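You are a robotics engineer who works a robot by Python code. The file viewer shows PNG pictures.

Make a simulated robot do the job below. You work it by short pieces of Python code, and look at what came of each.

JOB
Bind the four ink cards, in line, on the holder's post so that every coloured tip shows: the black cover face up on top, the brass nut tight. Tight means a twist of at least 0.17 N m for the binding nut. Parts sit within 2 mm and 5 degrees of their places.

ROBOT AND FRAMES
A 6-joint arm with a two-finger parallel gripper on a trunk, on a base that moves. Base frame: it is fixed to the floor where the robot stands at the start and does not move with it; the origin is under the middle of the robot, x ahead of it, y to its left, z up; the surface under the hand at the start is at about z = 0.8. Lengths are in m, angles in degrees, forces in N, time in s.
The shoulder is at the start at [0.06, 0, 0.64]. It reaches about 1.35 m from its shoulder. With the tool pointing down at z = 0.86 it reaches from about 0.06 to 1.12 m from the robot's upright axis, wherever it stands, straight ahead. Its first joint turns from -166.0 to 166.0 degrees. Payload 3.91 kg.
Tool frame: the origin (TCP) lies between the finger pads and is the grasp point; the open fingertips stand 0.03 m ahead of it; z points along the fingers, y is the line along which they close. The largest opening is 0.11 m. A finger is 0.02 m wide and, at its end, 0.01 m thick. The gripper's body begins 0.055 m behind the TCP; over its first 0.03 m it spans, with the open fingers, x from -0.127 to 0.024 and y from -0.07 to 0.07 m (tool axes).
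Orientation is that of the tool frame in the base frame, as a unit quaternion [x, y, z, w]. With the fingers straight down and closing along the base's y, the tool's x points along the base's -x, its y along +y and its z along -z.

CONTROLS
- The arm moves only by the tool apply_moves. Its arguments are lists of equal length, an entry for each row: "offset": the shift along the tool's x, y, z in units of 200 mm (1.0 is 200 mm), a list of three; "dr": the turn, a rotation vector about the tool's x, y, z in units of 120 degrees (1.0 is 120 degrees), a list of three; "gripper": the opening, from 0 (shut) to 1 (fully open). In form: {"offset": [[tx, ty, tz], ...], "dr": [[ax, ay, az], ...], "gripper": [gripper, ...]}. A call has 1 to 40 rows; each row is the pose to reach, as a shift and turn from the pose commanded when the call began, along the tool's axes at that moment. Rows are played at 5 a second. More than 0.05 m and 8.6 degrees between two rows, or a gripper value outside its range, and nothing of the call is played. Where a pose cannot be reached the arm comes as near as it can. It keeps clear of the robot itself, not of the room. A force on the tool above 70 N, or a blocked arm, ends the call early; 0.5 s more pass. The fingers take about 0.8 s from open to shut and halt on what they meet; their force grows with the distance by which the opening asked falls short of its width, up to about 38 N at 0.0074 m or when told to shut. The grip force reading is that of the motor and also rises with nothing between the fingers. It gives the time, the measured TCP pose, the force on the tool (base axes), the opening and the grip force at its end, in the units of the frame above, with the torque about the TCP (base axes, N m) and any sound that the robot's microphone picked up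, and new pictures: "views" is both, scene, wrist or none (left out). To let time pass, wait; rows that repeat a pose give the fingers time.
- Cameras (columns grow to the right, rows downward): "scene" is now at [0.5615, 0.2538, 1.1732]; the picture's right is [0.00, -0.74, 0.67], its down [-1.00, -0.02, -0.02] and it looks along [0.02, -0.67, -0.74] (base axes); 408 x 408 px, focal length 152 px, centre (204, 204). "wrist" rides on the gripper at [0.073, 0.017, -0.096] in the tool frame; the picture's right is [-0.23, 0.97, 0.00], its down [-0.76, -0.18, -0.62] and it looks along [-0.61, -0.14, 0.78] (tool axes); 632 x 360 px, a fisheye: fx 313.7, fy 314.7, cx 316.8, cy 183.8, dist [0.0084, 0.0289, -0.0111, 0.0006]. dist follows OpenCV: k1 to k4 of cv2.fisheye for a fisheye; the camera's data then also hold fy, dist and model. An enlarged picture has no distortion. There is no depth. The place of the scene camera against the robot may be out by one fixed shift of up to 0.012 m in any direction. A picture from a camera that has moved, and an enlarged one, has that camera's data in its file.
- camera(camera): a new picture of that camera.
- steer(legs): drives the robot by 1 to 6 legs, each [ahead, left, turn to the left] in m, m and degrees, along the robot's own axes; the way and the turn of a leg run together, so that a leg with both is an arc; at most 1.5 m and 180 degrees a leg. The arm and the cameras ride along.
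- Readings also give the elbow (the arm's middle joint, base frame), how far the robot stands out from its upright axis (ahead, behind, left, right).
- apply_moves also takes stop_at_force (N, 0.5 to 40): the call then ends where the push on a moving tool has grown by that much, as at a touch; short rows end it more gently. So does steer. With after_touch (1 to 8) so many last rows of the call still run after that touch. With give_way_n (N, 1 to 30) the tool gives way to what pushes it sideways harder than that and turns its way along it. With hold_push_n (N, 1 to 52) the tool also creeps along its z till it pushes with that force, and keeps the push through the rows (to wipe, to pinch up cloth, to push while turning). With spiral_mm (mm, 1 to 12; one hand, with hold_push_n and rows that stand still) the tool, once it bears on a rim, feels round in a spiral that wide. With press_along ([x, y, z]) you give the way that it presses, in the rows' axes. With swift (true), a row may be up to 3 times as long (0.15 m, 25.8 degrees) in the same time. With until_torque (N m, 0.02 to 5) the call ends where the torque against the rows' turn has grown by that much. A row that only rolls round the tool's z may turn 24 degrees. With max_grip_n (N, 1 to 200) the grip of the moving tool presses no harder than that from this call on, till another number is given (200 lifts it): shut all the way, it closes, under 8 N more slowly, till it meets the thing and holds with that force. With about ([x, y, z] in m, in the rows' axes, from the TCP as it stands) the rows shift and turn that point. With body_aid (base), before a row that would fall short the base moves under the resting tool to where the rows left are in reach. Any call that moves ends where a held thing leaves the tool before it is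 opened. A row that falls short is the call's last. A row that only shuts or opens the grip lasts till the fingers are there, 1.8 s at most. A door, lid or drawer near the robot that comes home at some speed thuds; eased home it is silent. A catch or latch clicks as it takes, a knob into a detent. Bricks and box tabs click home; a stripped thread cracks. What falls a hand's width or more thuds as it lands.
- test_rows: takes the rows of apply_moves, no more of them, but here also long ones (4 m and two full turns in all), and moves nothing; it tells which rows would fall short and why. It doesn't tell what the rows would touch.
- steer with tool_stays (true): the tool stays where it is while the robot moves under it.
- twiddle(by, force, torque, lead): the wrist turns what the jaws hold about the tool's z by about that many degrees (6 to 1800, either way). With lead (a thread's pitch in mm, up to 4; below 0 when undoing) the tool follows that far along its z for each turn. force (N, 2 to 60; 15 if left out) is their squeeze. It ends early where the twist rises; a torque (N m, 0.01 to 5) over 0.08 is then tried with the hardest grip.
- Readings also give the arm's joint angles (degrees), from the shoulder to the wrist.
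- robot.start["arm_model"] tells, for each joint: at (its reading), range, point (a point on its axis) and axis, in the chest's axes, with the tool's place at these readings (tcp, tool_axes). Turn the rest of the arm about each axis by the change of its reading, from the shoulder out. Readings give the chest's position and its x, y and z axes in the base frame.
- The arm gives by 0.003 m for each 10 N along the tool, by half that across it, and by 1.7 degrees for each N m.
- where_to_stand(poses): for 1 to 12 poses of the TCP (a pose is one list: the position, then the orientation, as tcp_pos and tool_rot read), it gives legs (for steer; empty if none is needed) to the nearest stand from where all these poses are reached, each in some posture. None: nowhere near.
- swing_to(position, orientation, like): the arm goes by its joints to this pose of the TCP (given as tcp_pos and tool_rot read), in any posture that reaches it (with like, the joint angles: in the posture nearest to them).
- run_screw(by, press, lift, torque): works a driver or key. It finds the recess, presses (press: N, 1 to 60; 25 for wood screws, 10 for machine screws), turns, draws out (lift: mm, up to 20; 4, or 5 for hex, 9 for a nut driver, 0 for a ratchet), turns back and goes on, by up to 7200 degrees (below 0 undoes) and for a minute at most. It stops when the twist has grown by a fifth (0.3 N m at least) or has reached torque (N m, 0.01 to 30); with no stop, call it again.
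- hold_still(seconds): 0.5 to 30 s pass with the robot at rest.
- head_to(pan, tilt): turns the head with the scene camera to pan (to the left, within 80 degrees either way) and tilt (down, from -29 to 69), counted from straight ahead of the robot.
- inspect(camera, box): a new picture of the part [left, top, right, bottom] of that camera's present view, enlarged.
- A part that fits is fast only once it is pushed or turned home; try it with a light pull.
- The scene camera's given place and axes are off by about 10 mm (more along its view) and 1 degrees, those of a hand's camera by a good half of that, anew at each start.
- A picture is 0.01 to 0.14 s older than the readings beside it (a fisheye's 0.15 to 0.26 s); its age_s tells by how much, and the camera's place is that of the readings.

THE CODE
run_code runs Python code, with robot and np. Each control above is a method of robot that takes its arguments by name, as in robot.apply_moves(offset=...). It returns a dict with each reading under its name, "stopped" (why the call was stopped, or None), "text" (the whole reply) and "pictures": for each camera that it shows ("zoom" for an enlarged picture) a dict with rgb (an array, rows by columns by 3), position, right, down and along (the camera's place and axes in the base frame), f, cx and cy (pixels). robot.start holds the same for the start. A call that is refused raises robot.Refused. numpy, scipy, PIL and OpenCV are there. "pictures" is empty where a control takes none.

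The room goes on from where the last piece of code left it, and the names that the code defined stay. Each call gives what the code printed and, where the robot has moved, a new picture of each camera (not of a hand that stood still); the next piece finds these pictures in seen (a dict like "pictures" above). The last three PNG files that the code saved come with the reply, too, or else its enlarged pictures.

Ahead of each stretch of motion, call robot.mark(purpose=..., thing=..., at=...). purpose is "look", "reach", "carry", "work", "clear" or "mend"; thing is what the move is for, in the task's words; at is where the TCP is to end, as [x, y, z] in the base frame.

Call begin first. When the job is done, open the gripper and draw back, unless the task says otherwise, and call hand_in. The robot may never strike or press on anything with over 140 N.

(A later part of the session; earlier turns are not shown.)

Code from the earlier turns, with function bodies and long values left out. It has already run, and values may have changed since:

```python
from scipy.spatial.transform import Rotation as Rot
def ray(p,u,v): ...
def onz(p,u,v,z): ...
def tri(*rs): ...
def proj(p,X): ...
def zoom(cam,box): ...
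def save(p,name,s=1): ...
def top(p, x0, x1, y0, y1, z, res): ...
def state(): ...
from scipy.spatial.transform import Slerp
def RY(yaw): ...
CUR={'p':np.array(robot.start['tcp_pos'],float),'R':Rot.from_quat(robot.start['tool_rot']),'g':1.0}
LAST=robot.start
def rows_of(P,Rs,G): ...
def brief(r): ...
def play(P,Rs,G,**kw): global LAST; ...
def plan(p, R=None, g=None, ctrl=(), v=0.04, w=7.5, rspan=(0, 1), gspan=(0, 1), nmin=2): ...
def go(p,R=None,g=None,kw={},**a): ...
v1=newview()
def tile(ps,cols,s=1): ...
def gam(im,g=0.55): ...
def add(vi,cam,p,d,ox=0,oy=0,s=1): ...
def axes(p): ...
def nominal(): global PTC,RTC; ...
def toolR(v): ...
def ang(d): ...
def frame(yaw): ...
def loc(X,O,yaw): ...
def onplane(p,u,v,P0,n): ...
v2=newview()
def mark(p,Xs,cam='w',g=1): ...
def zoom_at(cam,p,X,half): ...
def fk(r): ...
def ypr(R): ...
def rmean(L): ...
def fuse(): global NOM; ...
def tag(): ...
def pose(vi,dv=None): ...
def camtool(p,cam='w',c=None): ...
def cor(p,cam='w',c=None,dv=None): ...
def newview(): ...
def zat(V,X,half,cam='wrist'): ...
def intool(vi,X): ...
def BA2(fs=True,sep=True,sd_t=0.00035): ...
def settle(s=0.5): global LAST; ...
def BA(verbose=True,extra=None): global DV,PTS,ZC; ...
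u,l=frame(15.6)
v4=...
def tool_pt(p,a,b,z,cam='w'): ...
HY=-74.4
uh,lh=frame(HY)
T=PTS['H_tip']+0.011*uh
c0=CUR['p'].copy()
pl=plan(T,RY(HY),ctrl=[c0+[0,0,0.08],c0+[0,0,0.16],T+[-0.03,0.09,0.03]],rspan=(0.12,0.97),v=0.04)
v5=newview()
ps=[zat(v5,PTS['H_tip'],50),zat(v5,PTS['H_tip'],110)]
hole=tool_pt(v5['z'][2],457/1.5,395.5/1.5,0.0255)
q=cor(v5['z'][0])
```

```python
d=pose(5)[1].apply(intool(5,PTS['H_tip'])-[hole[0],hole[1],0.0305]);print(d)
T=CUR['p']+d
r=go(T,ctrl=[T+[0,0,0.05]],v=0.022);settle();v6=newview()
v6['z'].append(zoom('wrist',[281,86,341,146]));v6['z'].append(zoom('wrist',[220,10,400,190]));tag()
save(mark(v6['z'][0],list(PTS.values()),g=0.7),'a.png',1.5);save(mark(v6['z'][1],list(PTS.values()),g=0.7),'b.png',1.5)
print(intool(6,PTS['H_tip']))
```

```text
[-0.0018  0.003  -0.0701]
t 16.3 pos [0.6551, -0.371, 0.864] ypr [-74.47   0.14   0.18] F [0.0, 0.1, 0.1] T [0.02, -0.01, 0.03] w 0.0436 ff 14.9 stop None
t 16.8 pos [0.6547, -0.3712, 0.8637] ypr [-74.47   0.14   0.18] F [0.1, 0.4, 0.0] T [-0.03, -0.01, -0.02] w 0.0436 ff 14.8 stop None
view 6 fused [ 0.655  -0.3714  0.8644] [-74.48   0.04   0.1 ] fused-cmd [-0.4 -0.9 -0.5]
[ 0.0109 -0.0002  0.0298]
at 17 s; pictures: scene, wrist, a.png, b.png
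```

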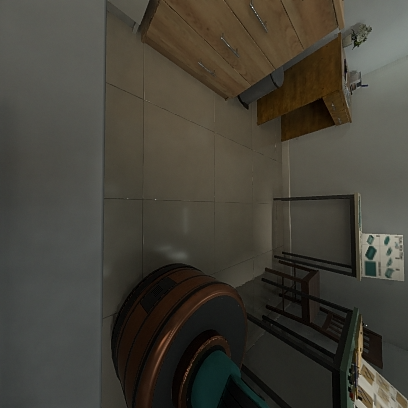

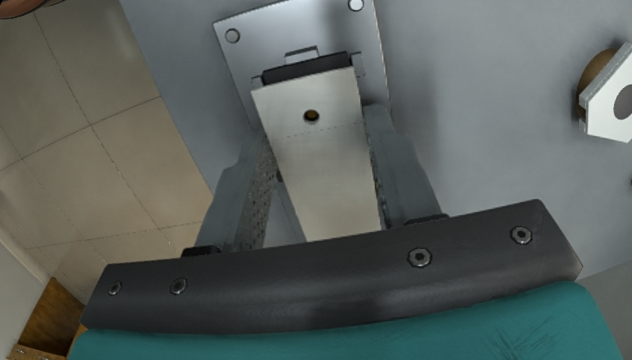

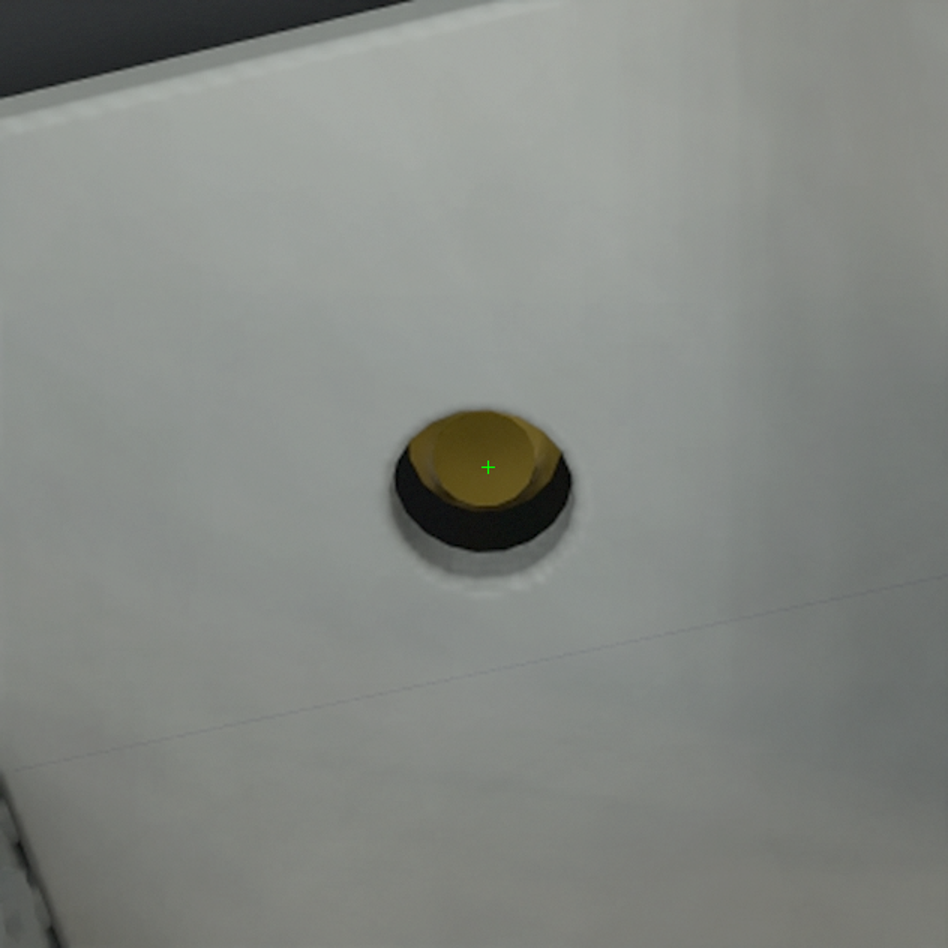

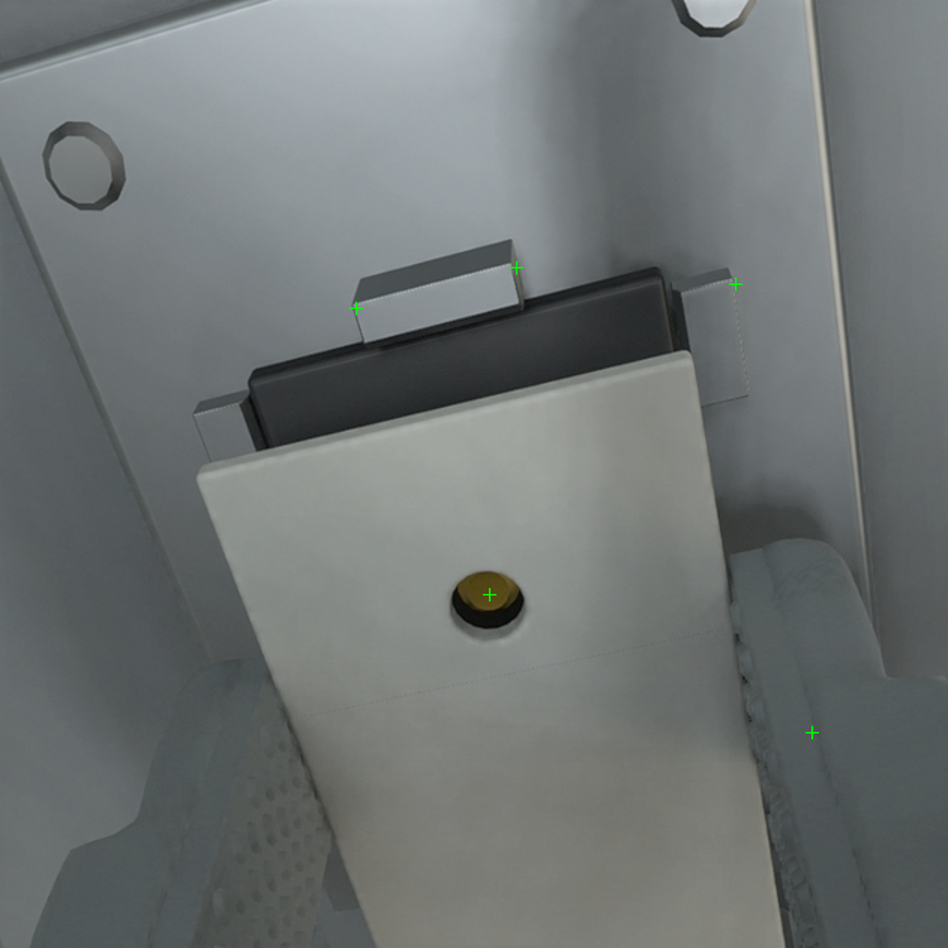

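```python
add(6,'w',v6['z'][0],dict(H_tip=(484,459)),s=1.5)
add(6,'w',v6['z'][1],dict(H_eN=(352,305),H_eF=(514,263),H_clF=(732,279)),s=1.5)
BA(False);print(intool(6,PTS['H_tip']),PTS['H_tip'],tool_pt(v6['z'][0],483.5/1.5,493/1.5,0.0255),intool(4,PTS['p_h']))
```

```text
cost 26.794715870503822 394 
w [ 0.0029 -0.0122 -0.0003  0.      0.0023 -0.0001] +- [0.0017 0.001  0.0013 0.0002 0.0004 0.0009] 
s [ 0.0042 -0.0059  0.0007 -0.0046  0.0067 -0.012 ] +- [0.0015 0.0014 0.002  0.0007 0.0006 0.0009] 
zc,fa,fb,fy [0.8138 0.0096 0.03   0.0005] [0.001  0.0001 0.0005 0.0003]
{0: [-0.2, -0.2, 1.0, 0.4, -0.3, 0.1], 1: [0.6, 0.2, -0.2, -0.2, 0.3, -0.2], 2: [-0.2, -0.0, -0.3, -0.1, 0.1, 0.1], 3: [-0.2, 0.1, -0.1, -0.5, 0.0, -0.1], 5: [-0.0, -0.1, -0.0, 0.2, -0.0, 0.0], 6: [-0.0, -0.0, -0.0, 0.1, -0.1, 0.0], 101: [-0.4, 0.3, -0.3, 0.1, -0.4, -1.3], 102: [-0.2, 0.1, -0.6, -0.2, -0.0, 1.7]}
[]
[ 0.0113 -0.0004  0.03  ] [ 0.6518 -0.3608  0.8344] [ 0.012  -0.0001  0.0255] [ 0.0125 -0.0003  0.0248]
at 17 s; pictures: none, as the robot has not moved
```

```python
Rt=pose(6)[1];c0=CUR['p'].copy();dxy=Rt.apply([-0.0009,-0.0003,0]);dxy[2]=0
zs=[0.001,0.003,0.006,0.010,0.014,0.018,0.021,0.023,0.0245,0.0255,0.0265]
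P=[c0+dxy-[0,0,z] for z in zs];INS=(c0+dxy).copy();print(INS)
r=play(P,[CUR['R']]*len(P),[0]*len(P),stop_at_force=4);settle();v7=newview()
v7['z'].append(zoom('wrist',[220,30,400,210]));tag()
save(mark(v7['z'][0],list(PTS.values()),g=0.7),'a.png',1.5);print(intool(7,PTS['H_tip']),r['text'])
```

```text
[ 0.6553 -0.3715  0.8649]
t 18.7 pos [0.6547, -0.3726, 0.8532] ypr [-74.47   0.14   0.18] F [1.5, 0.3, -0.1] T [0.03, -0.04, 0.06] w 0.0436 ff 15.2 stop stopped in row 7: the force on the tool changed by as much as was asked; the commanded pose now lies on the row's line, as far along as the tool got
t 19.2 pos [0.6547, -0.3726, 0.8532] ypr [-74.47   0.05   0.25] F [2.7, 0.7, -0.7] T [0.01, -0.03, 0.02] w 0.0436 ff 15.0 stop None
view 7 fused [ 0.6544 -0.3718  0.8526] [-74.41   0.04   0.17] fused-cmd [-0.3  0.8 -0.6]
[0.0113 0.0004 0.0182] time: 18.7
tcp_pos: [0.6547, -0.3726, 0.8532]
tool_rot: [0.605, 0.796, 0.002, 0.0]
contact_force: [1.5, 0.3, -0.1]
ft_torque: [0.03, -0.04, 0.06]
gripper_width: 0.0436
finger_force: 15.2
joint angles: [32.2, 12.1, 0.0, 98.6, 0.2, 69.1, 42.2]
elbow: [0.201, -0.0893, 1.2097]
joints allow a turn about the tool's z of: [130.0, -210.0]
robot x, y, heading: [-0.0013, -0.0006, 0.0]
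stands out: [0.722, 0.305, 0.305, 0.519]
chest position: [0.0625, -0.0019, 0.6397]
chest axes: [[1.0, 0.0001, -0.0035], [-0.0001, 1.0, 0.0016], [0.0035, -0.0016, 1.0]]
head pan, tilt: [-41.8, -1.3]
stopped in row 7: the force on the tool changed by as much as was asked; the commanded pose now lies on the row's line, as far along as the tool got
at 19 s; pictures: scene, wrist, a.png
```

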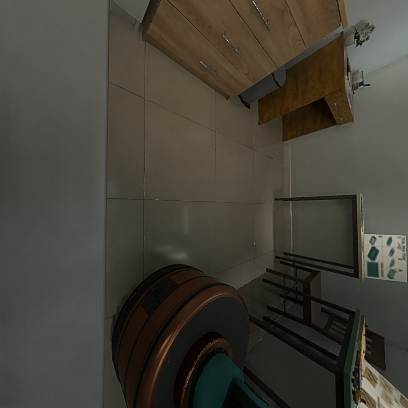

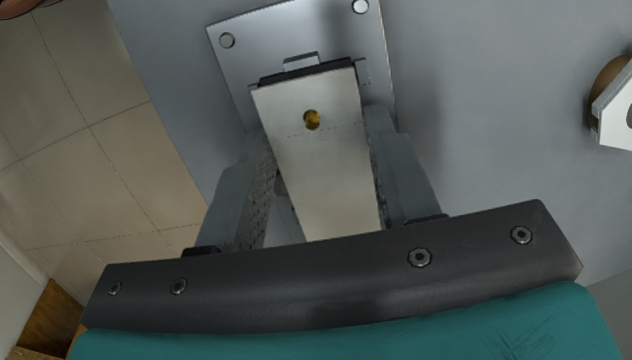

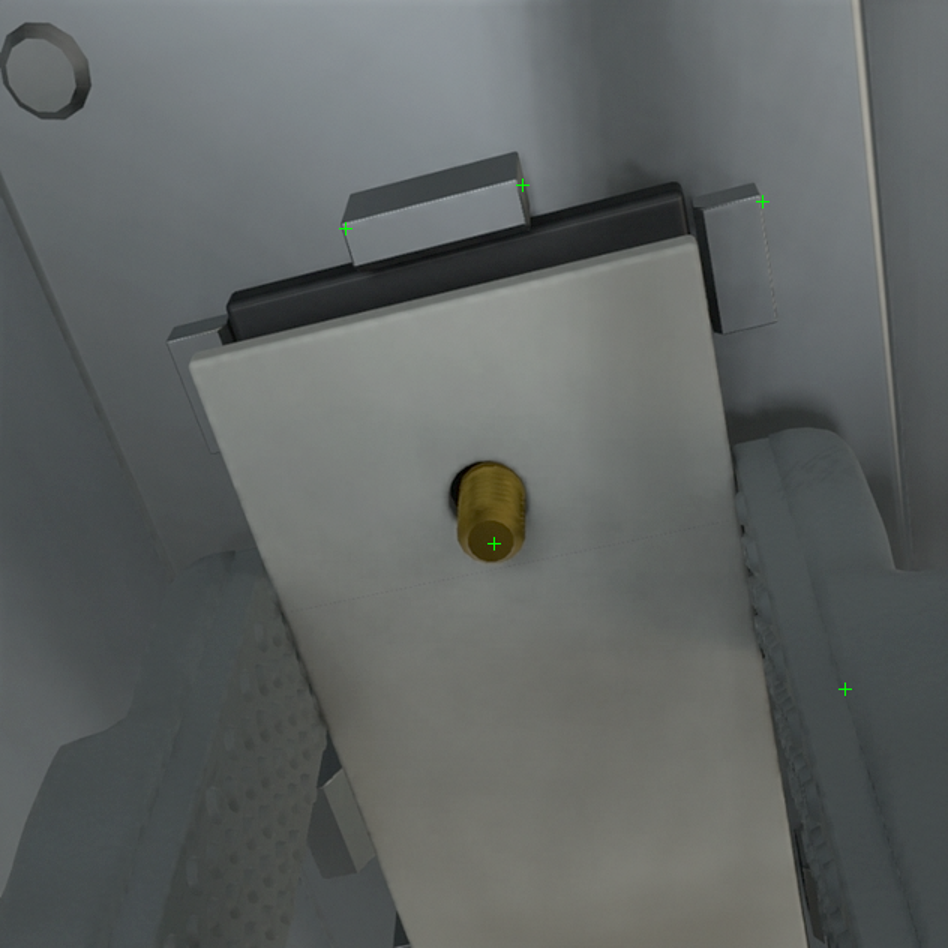

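```python
CUR.update(p=np.array([INS[0],INS[1],0.853]),R=RY(HY))
c0=CUR['p'].copy();dxy=Rt.apply([0.0001,0.0006,0]);dxy[2]=0;INS=c0+dxy
zs=[0.001,0.004,0.008,0.011,0.013,0.0145]
P=[c0+dxy-[0,0,z] for z in zs]
r=play(P,[CUR['R']]*len(P),[0]*len(P),stop_at_force=6);settle();v8=newview()
v8['z'].append(zoom('wrist',[220,30,400,210]));tag()
save(mark(v8['z'][0],list(PTS.values()),g=0.7),'a.png',1.5);print(intool(8,PTS['H_tip']))
```

```text
t 20.5 pos [0.655, -0.3724, 0.8527] ypr [-74.47   0.14   0.18] F [0.6, -0.1, -0.7] T [0.02, -0.01, 0.02] w 0.0436 ff 14.7 stop stopped in row 4: the force on the tool changed by as much as was asked; the commanded pose now lies on the row's line, as far along as the tool got
t 21.0 pos [0.655, -0.3726, 0.8528] ypr [-74.47   0.14   0.18] F [0.1, 0.4, -0.7] T [0.0, 0.03, 0.01] w 0.0436 ff 15.0 stop None
view 8 fused [ 0.6548 -0.3719  0.852 ] [-74.47   0.05   0.11] fused-cmd [-0.2  0.5 -0.7]
[0.0115 0.     0.0176]
at 21 s; pictures: scene, wrist, a.png
```

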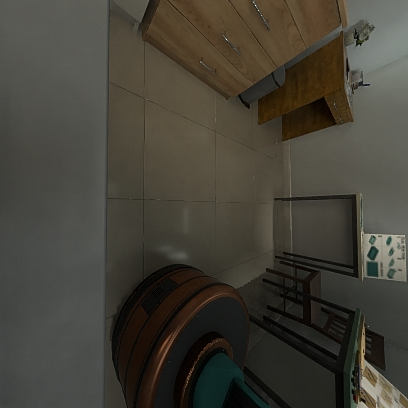

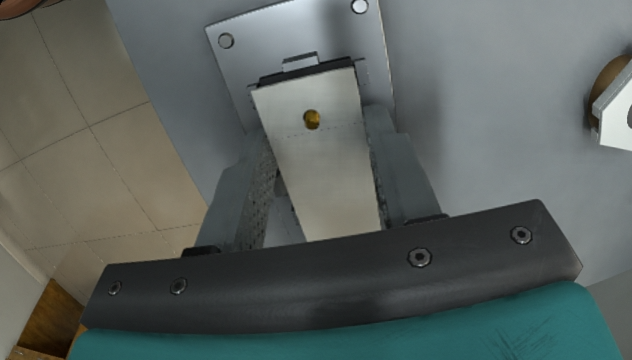

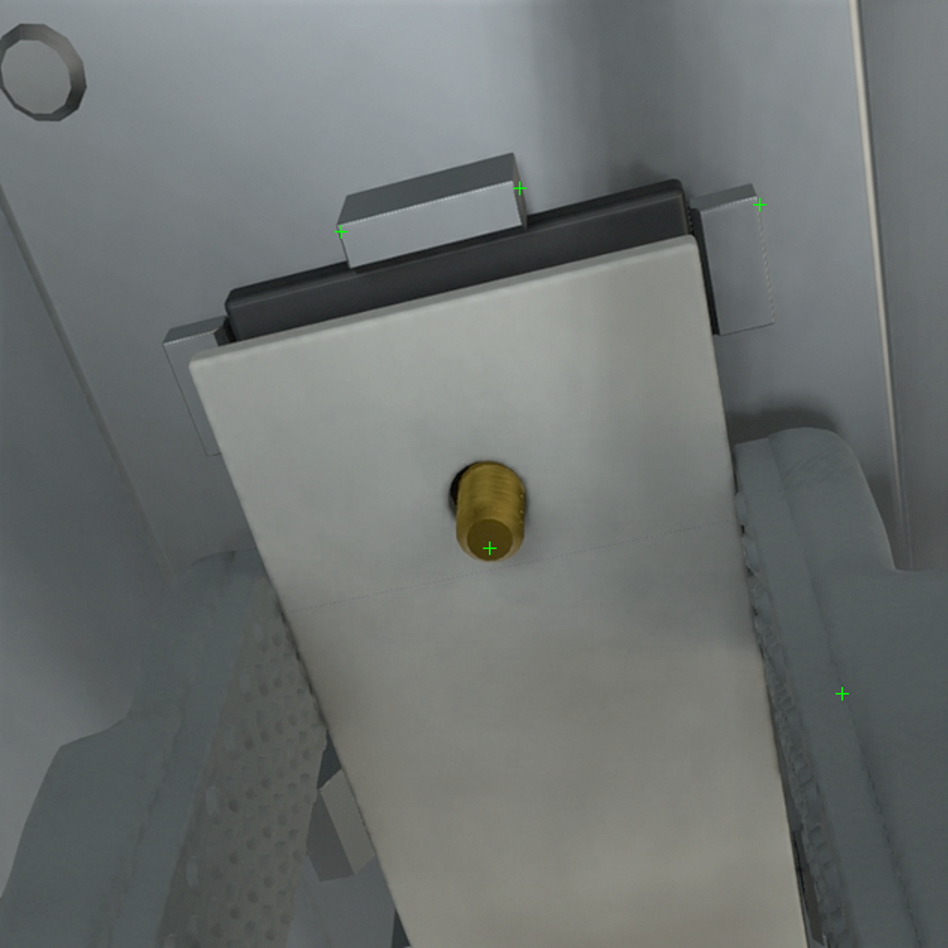

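```python
v8['z'].append(zoom('wrist',[286,93,336,143]));tag()
save(gam(v8['z'][1],0.7),'a.png',1.5)
for z in (0.017,0.018,0.019): print(tool_pt(v8['z'][0],490/1.5,540/1.5,z),tool_pt(v7['z'][0],491/1.5,541/1.5,z))
print(tool_pt(v8['z'][0],487/1.5,496/1.5,0.0255))
s2=cor(v2['sz'][1],'s')
for a,b in [(1265,393),(1265,432),(1156,374),(1156,416),(1340,405),(1338,446),(1356,428),(1275,395),(1275,434)]: print(loc(onplane(s2,(a-816)/2,b/2,PTS['H_tip'],uh),PTS['H_tip'],HY))
im=gam(v2['sz'][1],0.7)[170:240,160:285];save(im,'b.png',8)
```

```text
[0.0126 0.0003 0.017 ] [0.0124 0.0004 0.017 ]
[0.012  0.0002 0.018 ] [0.0119 0.0003 0.018 ]
[0.0115 0.     0.019 ] [0.0114 0.0001 0.019 ]
[ 0.0126 -0.0001  0.0255]
[ -0.    3.  824.3]
[ -0.   -2.5 824.2]
[ -0.    3.  810.9]
[ -0.   -3.1 810.8]
[  0.    3.2 833. ]
[ -0.   -2.5 832.7]
[  0.    0.4 834.8]
[  0.    3.  825.5]
[  0.   -2.5 825.4]
at 21 s; pictures: a.png, b.png
```

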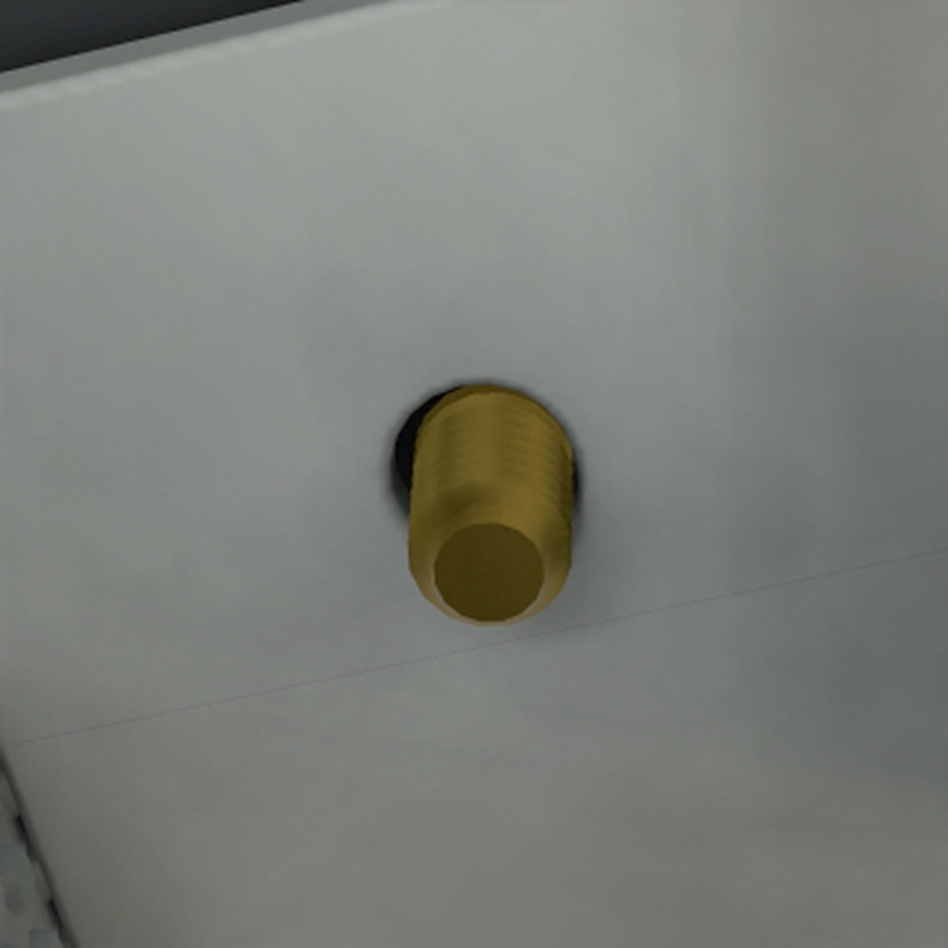

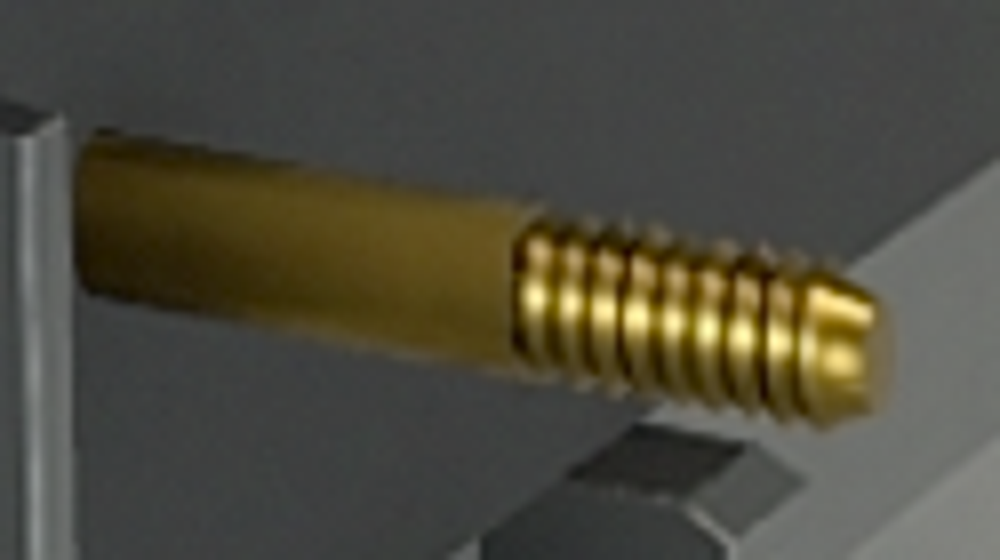

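```python
CUR.update(p=np.array([INS[0],INS[1],0.8528]),R=RY(HY))
c0=CUR['p'].copy();dxy=Rt.apply([0.00025,0.00045,0]);dxy[2]=0;INS=c0+dxy;print(INS)
zs=[-0.0002,0.0002,0.002,0.006,0.010,0.0125,0.0143]
P=[c0+dxy-[0,0,z] for z in zs]
r=play(P,[CUR['R']]*len(P),[0]*len(P),stop_at_force=6);settle();v9=newview()
v9['z'].append(zoom('wrist',[220,30,400,210]));tag()
save(mark(v9['z'][0],list(PTS.values()),g=0.7),'a.png',1.5);print(intool(9,PTS['H_tip']))
```

```text
[ 0.6562 -0.3708  0.8528]
t 23.0 pos [0.6552, -0.372, 0.8401] ypr [-74.47   0.02  -0.16] F [-4.3, -1.0, -1.1] T [-0.03, 0.16, -0.02] w 0.0436 ff 14.2 stop stopped in row 7: the force on the tool changed by as much as was asked; the commanded pose now lies on the row's line, as far along as the tool got
t 23.5 pos [0.6551, -0.3718, 0.8402] ypr [-74.56  -0.07  -0.09] F [-3.4, -2.6, -1.2] T [-0.02, 0.08, -0.06] w 0.0436 ff 14.1 stop None
view 9 fused [ 0.6559 -0.3722  0.8416] [-74.58  -0.05  -0.1 ] fused-cmd [ 0.7 -0.2  1.5]
[ 0.0121 -0.0009  0.0071]
at 24 s; pictures: scene, wrist, a.png
```

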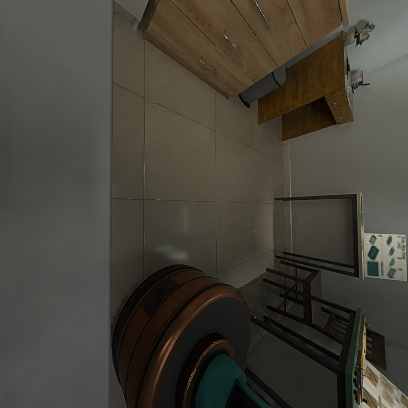

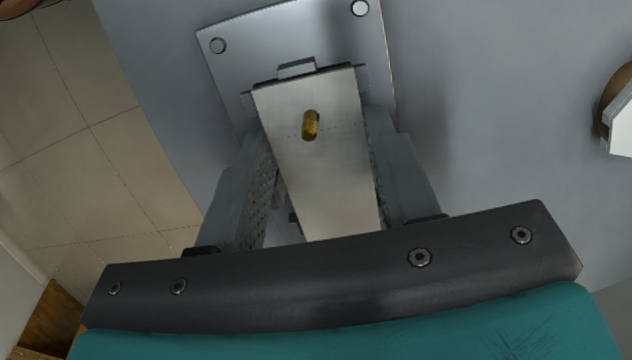

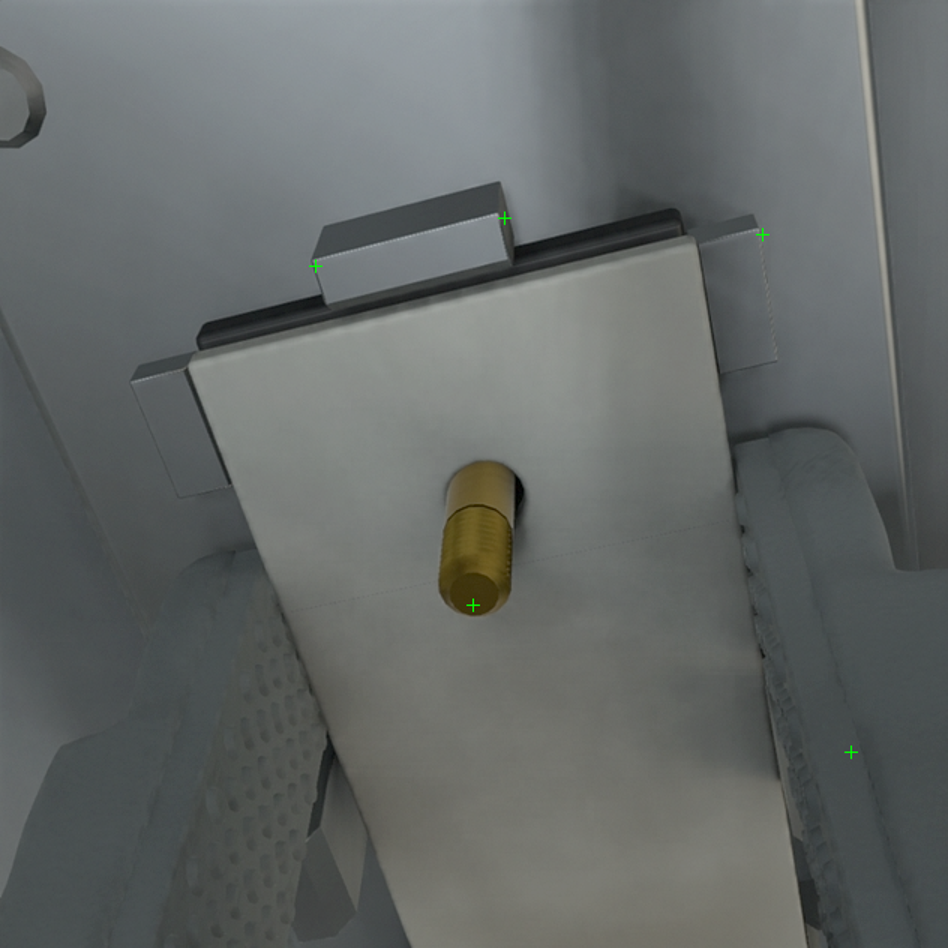

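```python
CUR.update(p=np.array([INS[0],INS[1],0.8412]),R=RY(HY))
c0=CUR['p'].copy();dxy=Rt.apply([0.0,-0.0007,0]);dxy[2]=0;INS=c0+dxy;print(INS)
OPEN=0.054/0.11
r=play([c0+dxy-[0,0,z] for z in (0.0012,0.0024)],[CUR['R']]*2,[0,0])
robot.mark(purpose='clear',thing='purple ink card',at=(CUR['p']+[0,0,0.04]).tolist())
r=play([CUR['p']],[CUR['R']],[OPEN]);v10=newview()
v10['z'].append(zoom('wrist',[220,30,400,210]));tag()
save(mark(v10['z'][0],list(PTS.values()),g=0.7),'a.png',1.5);print(intool(10,PTS['H_tip']))
```

```text
[ 0.6555 -0.371   0.8412]
t 24.0 pos [0.6549, -0.3717, 0.8402] ypr [-74.47   0.     0.  ] F [-0.6, -1.0, 2.2] T [-0.02, 0.05, -0.03] w 0.0436 ff 14.3 stop None
t 24.6 pos [0.6551, -0.3729, 0.8409] ypr [-74.47   0.     0.  ] F [0.1, 0.3, -0.4] T [0.0, 0.02, 0.0] w 0.0544 ff 0.1 stop None
view 10 fused [ 0.6555 -0.3726  0.8404] [-74.51  -0.01  -0.01] fused-cmd [-0.1 -1.6  1.6]
[ 0.0124 -0.0004  0.006 ]
at 25 s; pictures: scene, wrist, a.png
```

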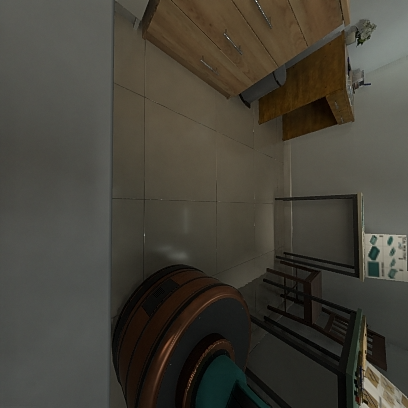

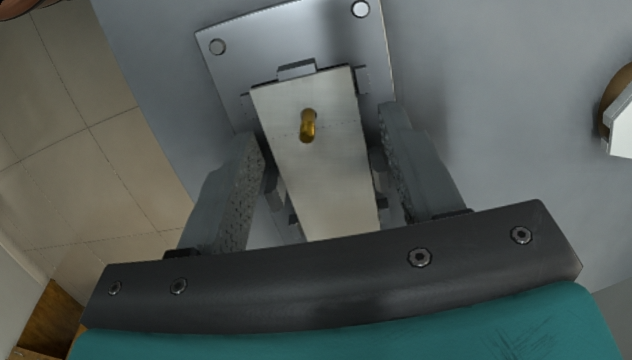

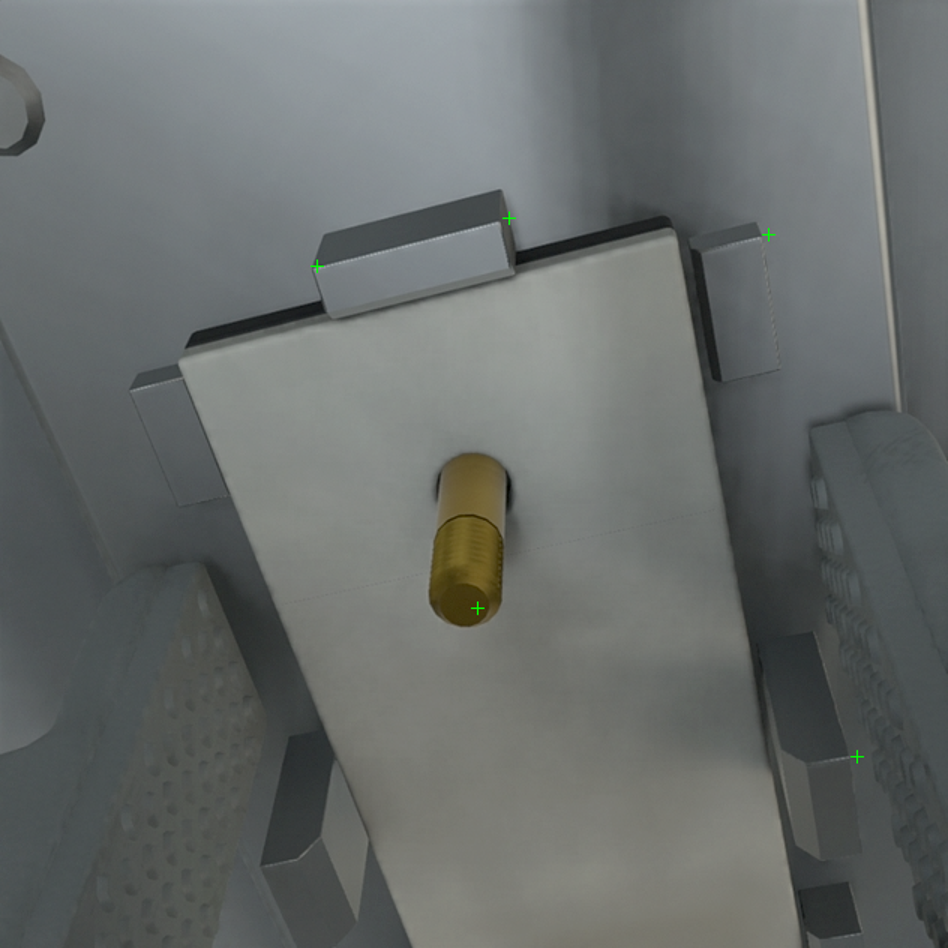

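```python
CUR['p'][2]+=0.0013
RACKOFF=np.array([0.0002,0.0013,0.0])
def to_card(name,a=0.0115,yaw=15.5,dz=0.0):
    u,l=frame(yaw);G=PTS[name+'_h']+a*u;G[2]=ZC+0.026+dz
    T=G+RACKOFF;c0=CUR['p'].copy()
    return G,path([c0+[0,0,0.032],None,T+[0,0,0.02],T],RY(yaw))
def path(W,R,g=None,lift=0.06,v=0.042,w=7.8,slow=0.007,acc=0.008):
    # straight up to W[0], an arc to W[2], straight down to W[3]; turning only on the arc
    g=CUR['g'] if g is None else g
    c0=CUR['p'];a,b,e=W[0],W[2],W[3];t=np.linspace(0,1,300)[:,None];zt=max(a[2],b[2])
    c1=np.r_[a[:2],zt+lift];c2=np.r_[b[:2],zt+lift]
    Q=np.vstack([np.linspace(c0,a,20)[:-1],(1-t)**3*a+3*(1-t)**2*t*c1+3*(1-t)*t**2*c2+t**3*b,np.linspace(b,e,20)[1:]])
    s=np.r_[0,np.cumsum(np.linalg.norm(np.diff(Q,axis=0),axis=1))]+np.arange(len(Q))*1e-12;L=s[-1];s0,s1=s[19]+0.004,s[-20]-0.008
    an=np.degrees((CUR['R'].inv()*R).magnitude());v=min(v,w/max(an,1e-6)*(s1-s0))
    for n in range(3,41):
        st=np.minimum(v,np.minimum(slow*1.4+acc*np.arange(n),slow*0.6+acc*0.8*np.arange(n)[::-1]))
        if st.sum()>=L: break
    k=np.cumsum(st)*L/st.sum();sl=Slerp([0,1],Rot.concatenate([CUR['R'],R]));er=np.clip((k-s0)/(s1-s0),0,1)
    return [np.array([np.interp(x,s,Q[:,i]) for i in range(3)]) for x in k],[sl(x) for x in er],[CUR['g']+(g-CUR['g'])*x for x in er]
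G,pl=to_card('o');print(np.array(pl[0]),robot.test_rows(**rows_of(*pl))['text'])
robot.mark(purpose='reach',thing='orange ink card',at=G.tolist())
r=play(*pl);V=newview();print(intool(V['full']['vi'],PTS['o_h']))
V['z'].append(zoom('wrist',[220,30,400,210]));tag();save(mark(V['z'][0],list(PTS.values()),g=0.7),'a.png',1.5)
```

```text
[[ 0.6555 -0.371   0.8498]
 [ 0.6555 -0.371   0.8673]
 [ 0.6524 -0.3628  0.8896]
 [ 0.6445 -0.3427  0.9019]
 [ 0.6358 -0.3204  0.9089]
 [ 0.6269 -0.2974  0.913 ]
 [ 0.6179 -0.2742  0.9152]
 [ 0.6088 -0.2509  0.9156]
 [ 0.5998 -0.2277  0.9145]
 [ 0.5908 -0.2045  0.9118]
 [ 0.5819 -0.1817  0.9071]
 [ 0.5732 -0.1594  0.8997]
 [ 0.5652 -0.1389  0.8881]
 [ 0.5599 -0.1251  0.8708]
 [ 0.5591 -0.123   0.8544]
 [ 0.5591 -0.123   0.844 ]
 [ 0.5591 -0.123   0.8398]] every row is in reach
t 29.2 pos [0.5583, -0.1255, 0.8404] ypr [15.4  0.   0. ] F [-0.5, 0.3, 0.0] T [0.01, 0.0, 0.0] w 0.0544 ff 0.0 stop None
view 11 fused [ 0.5589 -0.1254  0.8404] [15.41  0.   -0.04] fused-cmd [-0.1 -2.4  0.6]
[0.0113 0.001  0.0266]
at 29 s; pictures: scene, wrist, a.png
```

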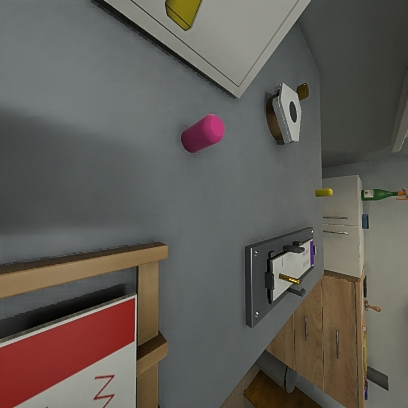

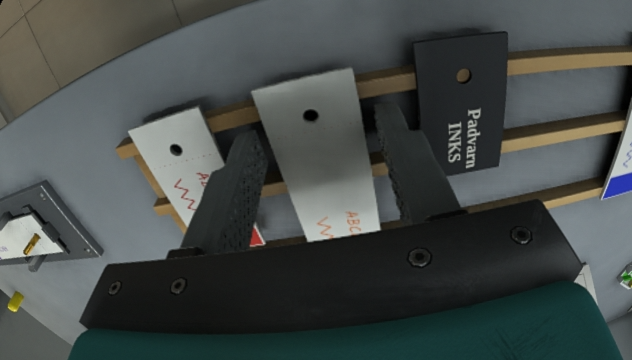

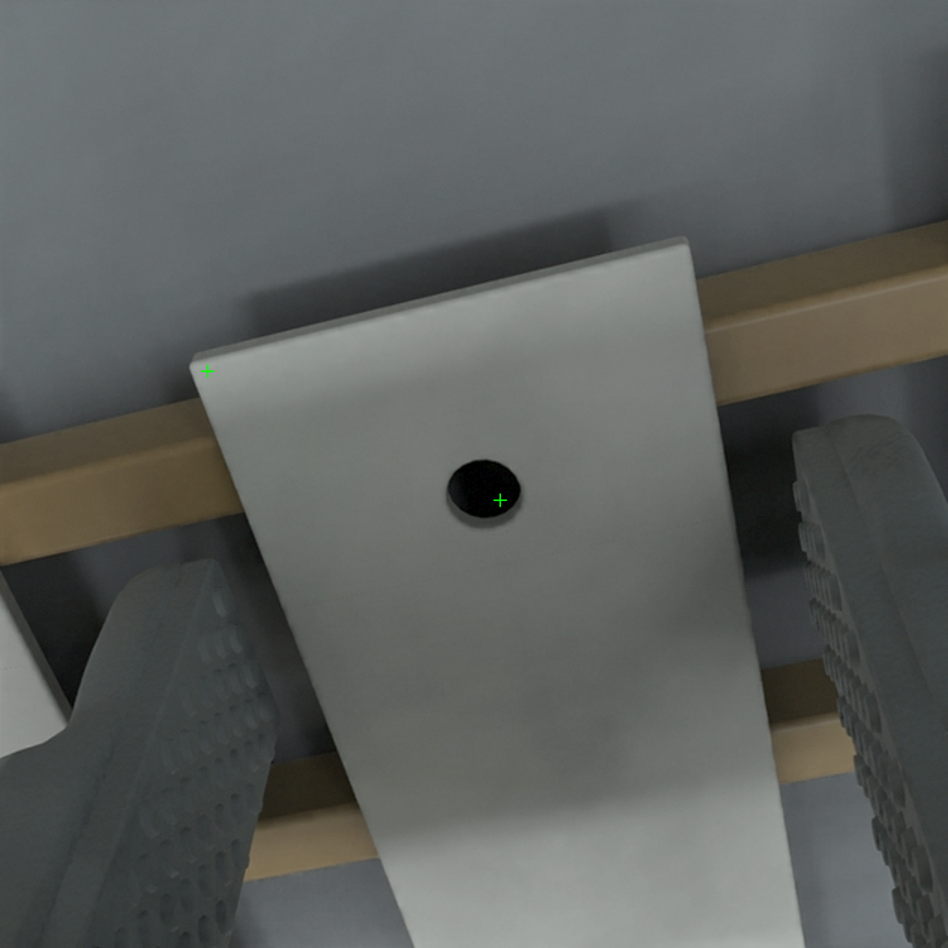

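```python
print('post at release',tool_pt(v10['z'][0],466/1.5,605/1.5,0.006))
def grip(): return play([CUR['p']],[CUR['R']],[0],max_grip_n=15)
r=grip();vo=newview();print(intool(vo['full']['vi'],PTS['o_h']))
pk=zat(vo,PTS['k_h']+0.015*u,70);save(mark(pk,list(PTS.values()),g=0.6),'c.png',1.5)
ps=zat(vo,PTS['H_tip']+[0,0,-0.015],45,'scene')
def to_post(xy,z,thing,zend):
    T=np.array([xy[0],xy[1],z]);c0=CUR['p'].copy()
    pl=path([c0+[0,0,0.022],None,T+[0,0,0.012],T],RY(HY),lift=0.04)
    robot.mark(purpose='carry',thing=thing,at=[xy[0],xy[1],zend])
    r=play(*pl);settle();V=newview()
    V['z'].append(zoom('wrist',[281,86,341,146]));V['z'].append(zoom('wrist',[220,10,400,190]));tag()
    save(mark(V['z'][0],list(PTS.values()),g=0.7),'a.png',1.5);save(mark(V['z'][1],list(PTS.values()),g=0.7),'b.png',1.5)
    print(intool(V['full']['vi'],PTS['H_tip']));return V
if 0.042<r['gripper_width']<0.045: V=to_post([0.6553,-0.371],0.8650,'orange ink card',0.843)
```

```text
post at release [ 0.0127 -0.0011  0.006 ]
t 30.3 pos [0.5588, -0.1256, 0.8402] ypr [15.4   0.1   0.13] F [-0.1, -0.1, 1.5] T [0.0, -0.07, -0.06] w 0.0436 ff 14.4 stop None
view 12 fused [ 0.5595 -0.1255  0.8404] [15.41  0.06  0.03] fused-cmd [ 0.5 -2.5  0.6]
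[0.0118 0.0013 0.0266]
t 34.0 pos [0.6556, -0.3735, 0.8645] ypr [-74.31   0.09  -0.07] F [0.8, 0.0, 0.0] T [-0.01, -0.02, 0.03] w 0.0436 ff 14.2 stop None
t 34.5 pos [0.6556, -0.3734, 0.8642] ypr [-74.31   0.09  -0.07] F [-0.5, 0.4, 1.2] T [0.0, -0.02, 0.02] w 0.0436 ff 14.6 stop None
view 13 fused [ 0.6551 -0.3724  0.8647] [-74.39   0.08  -0.1 ] fused-cmd [-0.2 -1.4 -0.3]
[0.0121 0.     0.0303]
at 34 s; pictures: scene, wrist, c.png, a.png, b.png
```

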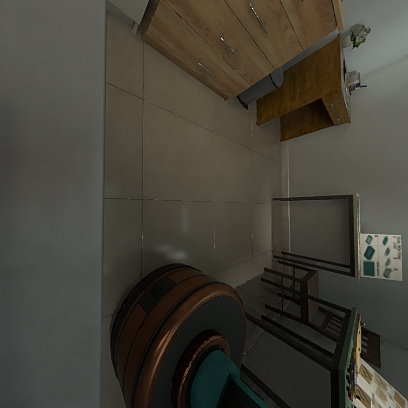

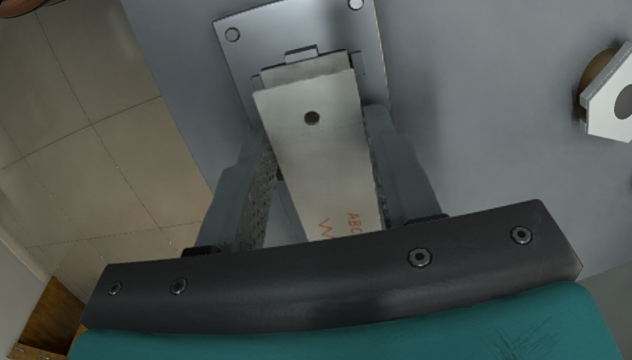

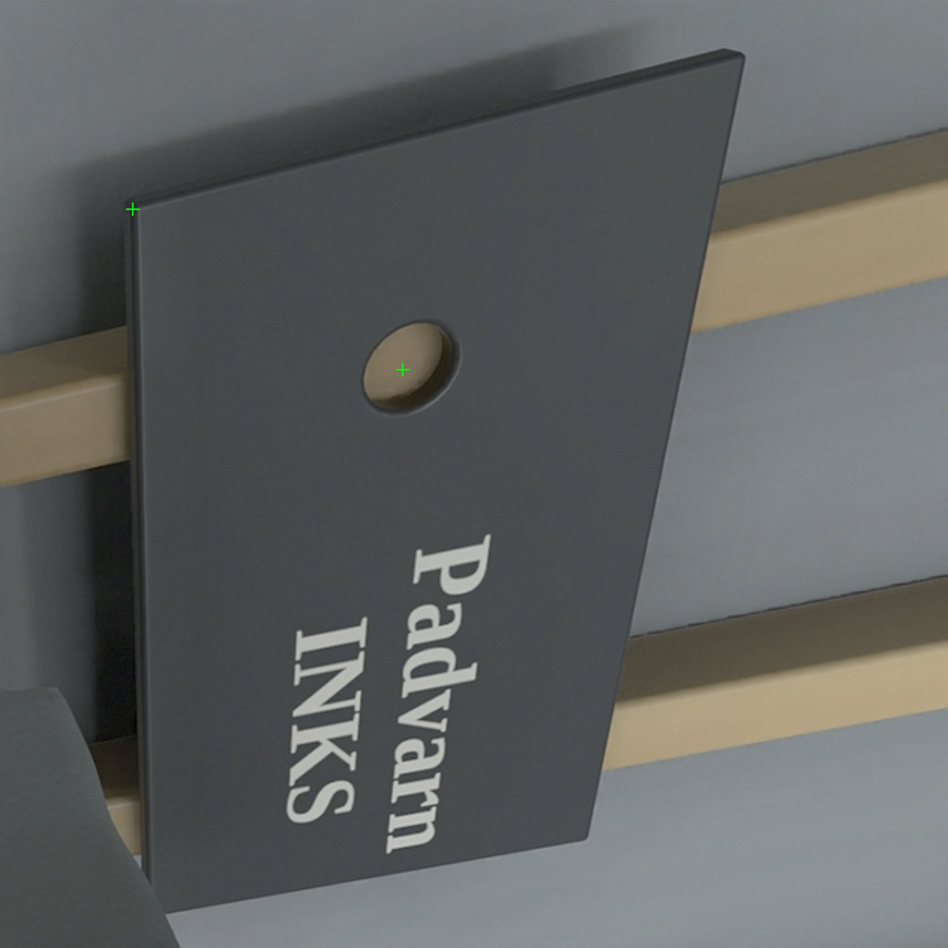

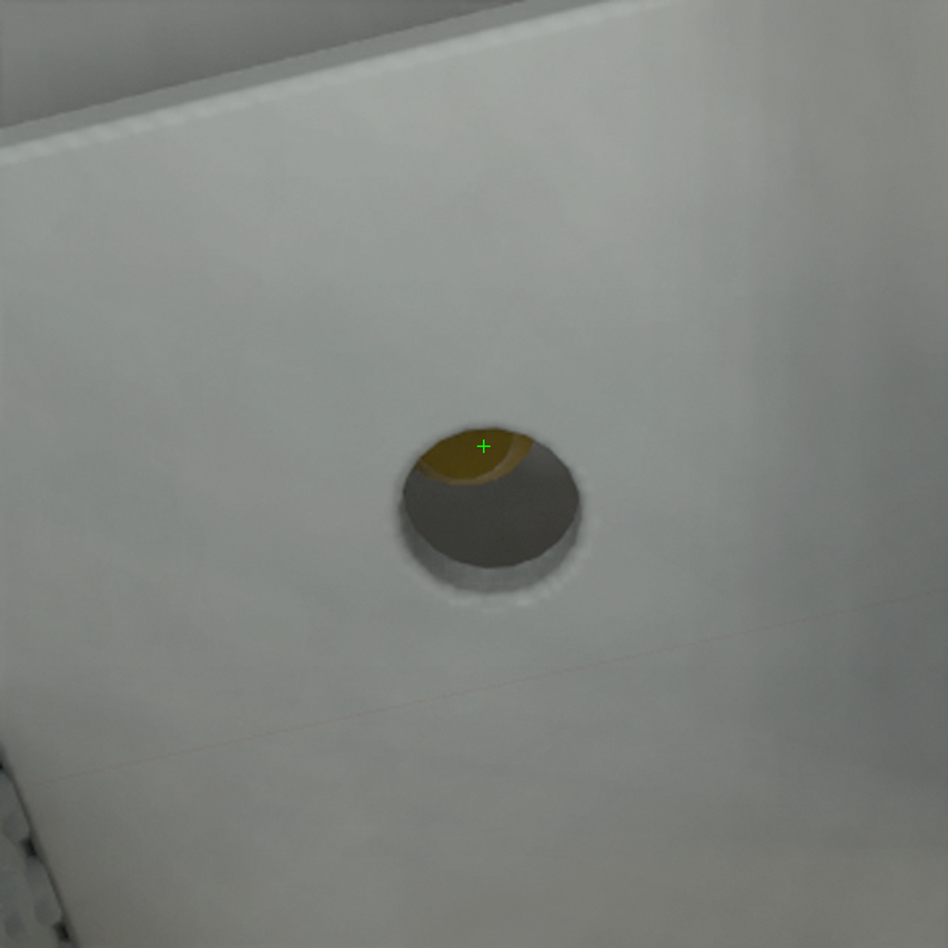

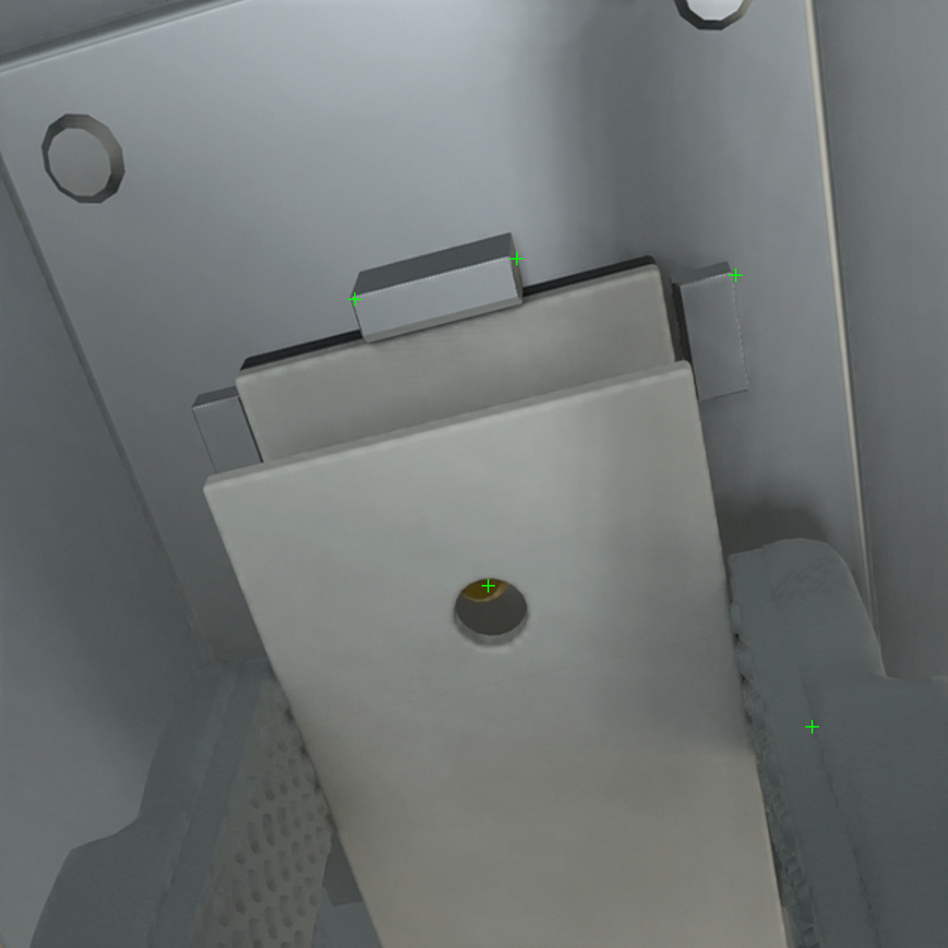

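```python
def onto(V,post,hole,zh,zbot=0.827):
    vi=V['full']['vi'];zp=intool(vi,PTS['H_tip'])[2]
    a=tool_pt(V['z'][0],post[0]/1.5,post[1]/1.5,zp);b=tool_pt(V['z'][0],hole[0]/1.5,hole[1]/1.5,zh);print('post',a,'hole',b)
    d=pose(vi)[1].apply([a[0]-b[0],a[1]-b[1],0]);d[2]=0;c0=CUR['p'].copy()
    D=pose(vi)[0][2]-zh-0.0025-zbot
    return lower(d,[0.0,0.0008,0.003,D*0.62,D*0.9,D])
def lower(d,zs,f=6,look=True):
    c0=CUR['p'].copy();R0=CUR['R'];z0=LAST['tcp_pos'][2]
    P=[c0+d-[0,0,z] for z in zs]
    r=play(P,[R0]*len(P),[0]*len(P),stop_at_force=f)
    if r['stopped']: CUR.update(p=c0+d+[0,0,r['tcp_pos'][2]-z0],R=R0)
    print('cmd',CUR['p'])
    if not look: return r
    settle();V=newview();V['z'].append(zoom('wrist',[281,86,341,146]));V['z'].append(zoom('wrist',[220,30,400,210]));tag()
    save(gam(V['z'][0],0.7),'a.png',1.5);save(mark(V['z'][1],list(PTS.values()),g=0.7),'b.png',1.5);print(intool(V['full']['vi'],PTS['H_tip']));return V
V=onto(V,(464,432),(491,510),0.0263)
```

```text
post [ 0.0128 -0.0006  0.0303] hole [0.0113 0.0002 0.0263]
t 36.2 pos [0.6547, -0.3722, 0.8555] ypr [-74.31   0.09  -0.07] F [-0.7, -0.1, 0.1] T [0.03, -0.02, 0.0] w 0.0436 ff 14.5 stop None
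cmd [ 0.6541 -0.3697  0.8561]
t 36.7 pos [0.655, -0.3722, 0.8558] ypr [-74.31   0.09  -0.07] F [0.6, -0.1, 0.0] T [0.01, 0.02, -0.01] w 0.0436 ff 14.3 stop None
view 14 fused [ 0.6543 -0.371   0.8554] [-74.37   0.11  -0.1 ] fused-cmd [ 0.1 -1.3 -0.7]
[0.0105 0.0004 0.021 ]
at 37 s; pictures: scene, wrist, a.png, b.png
```

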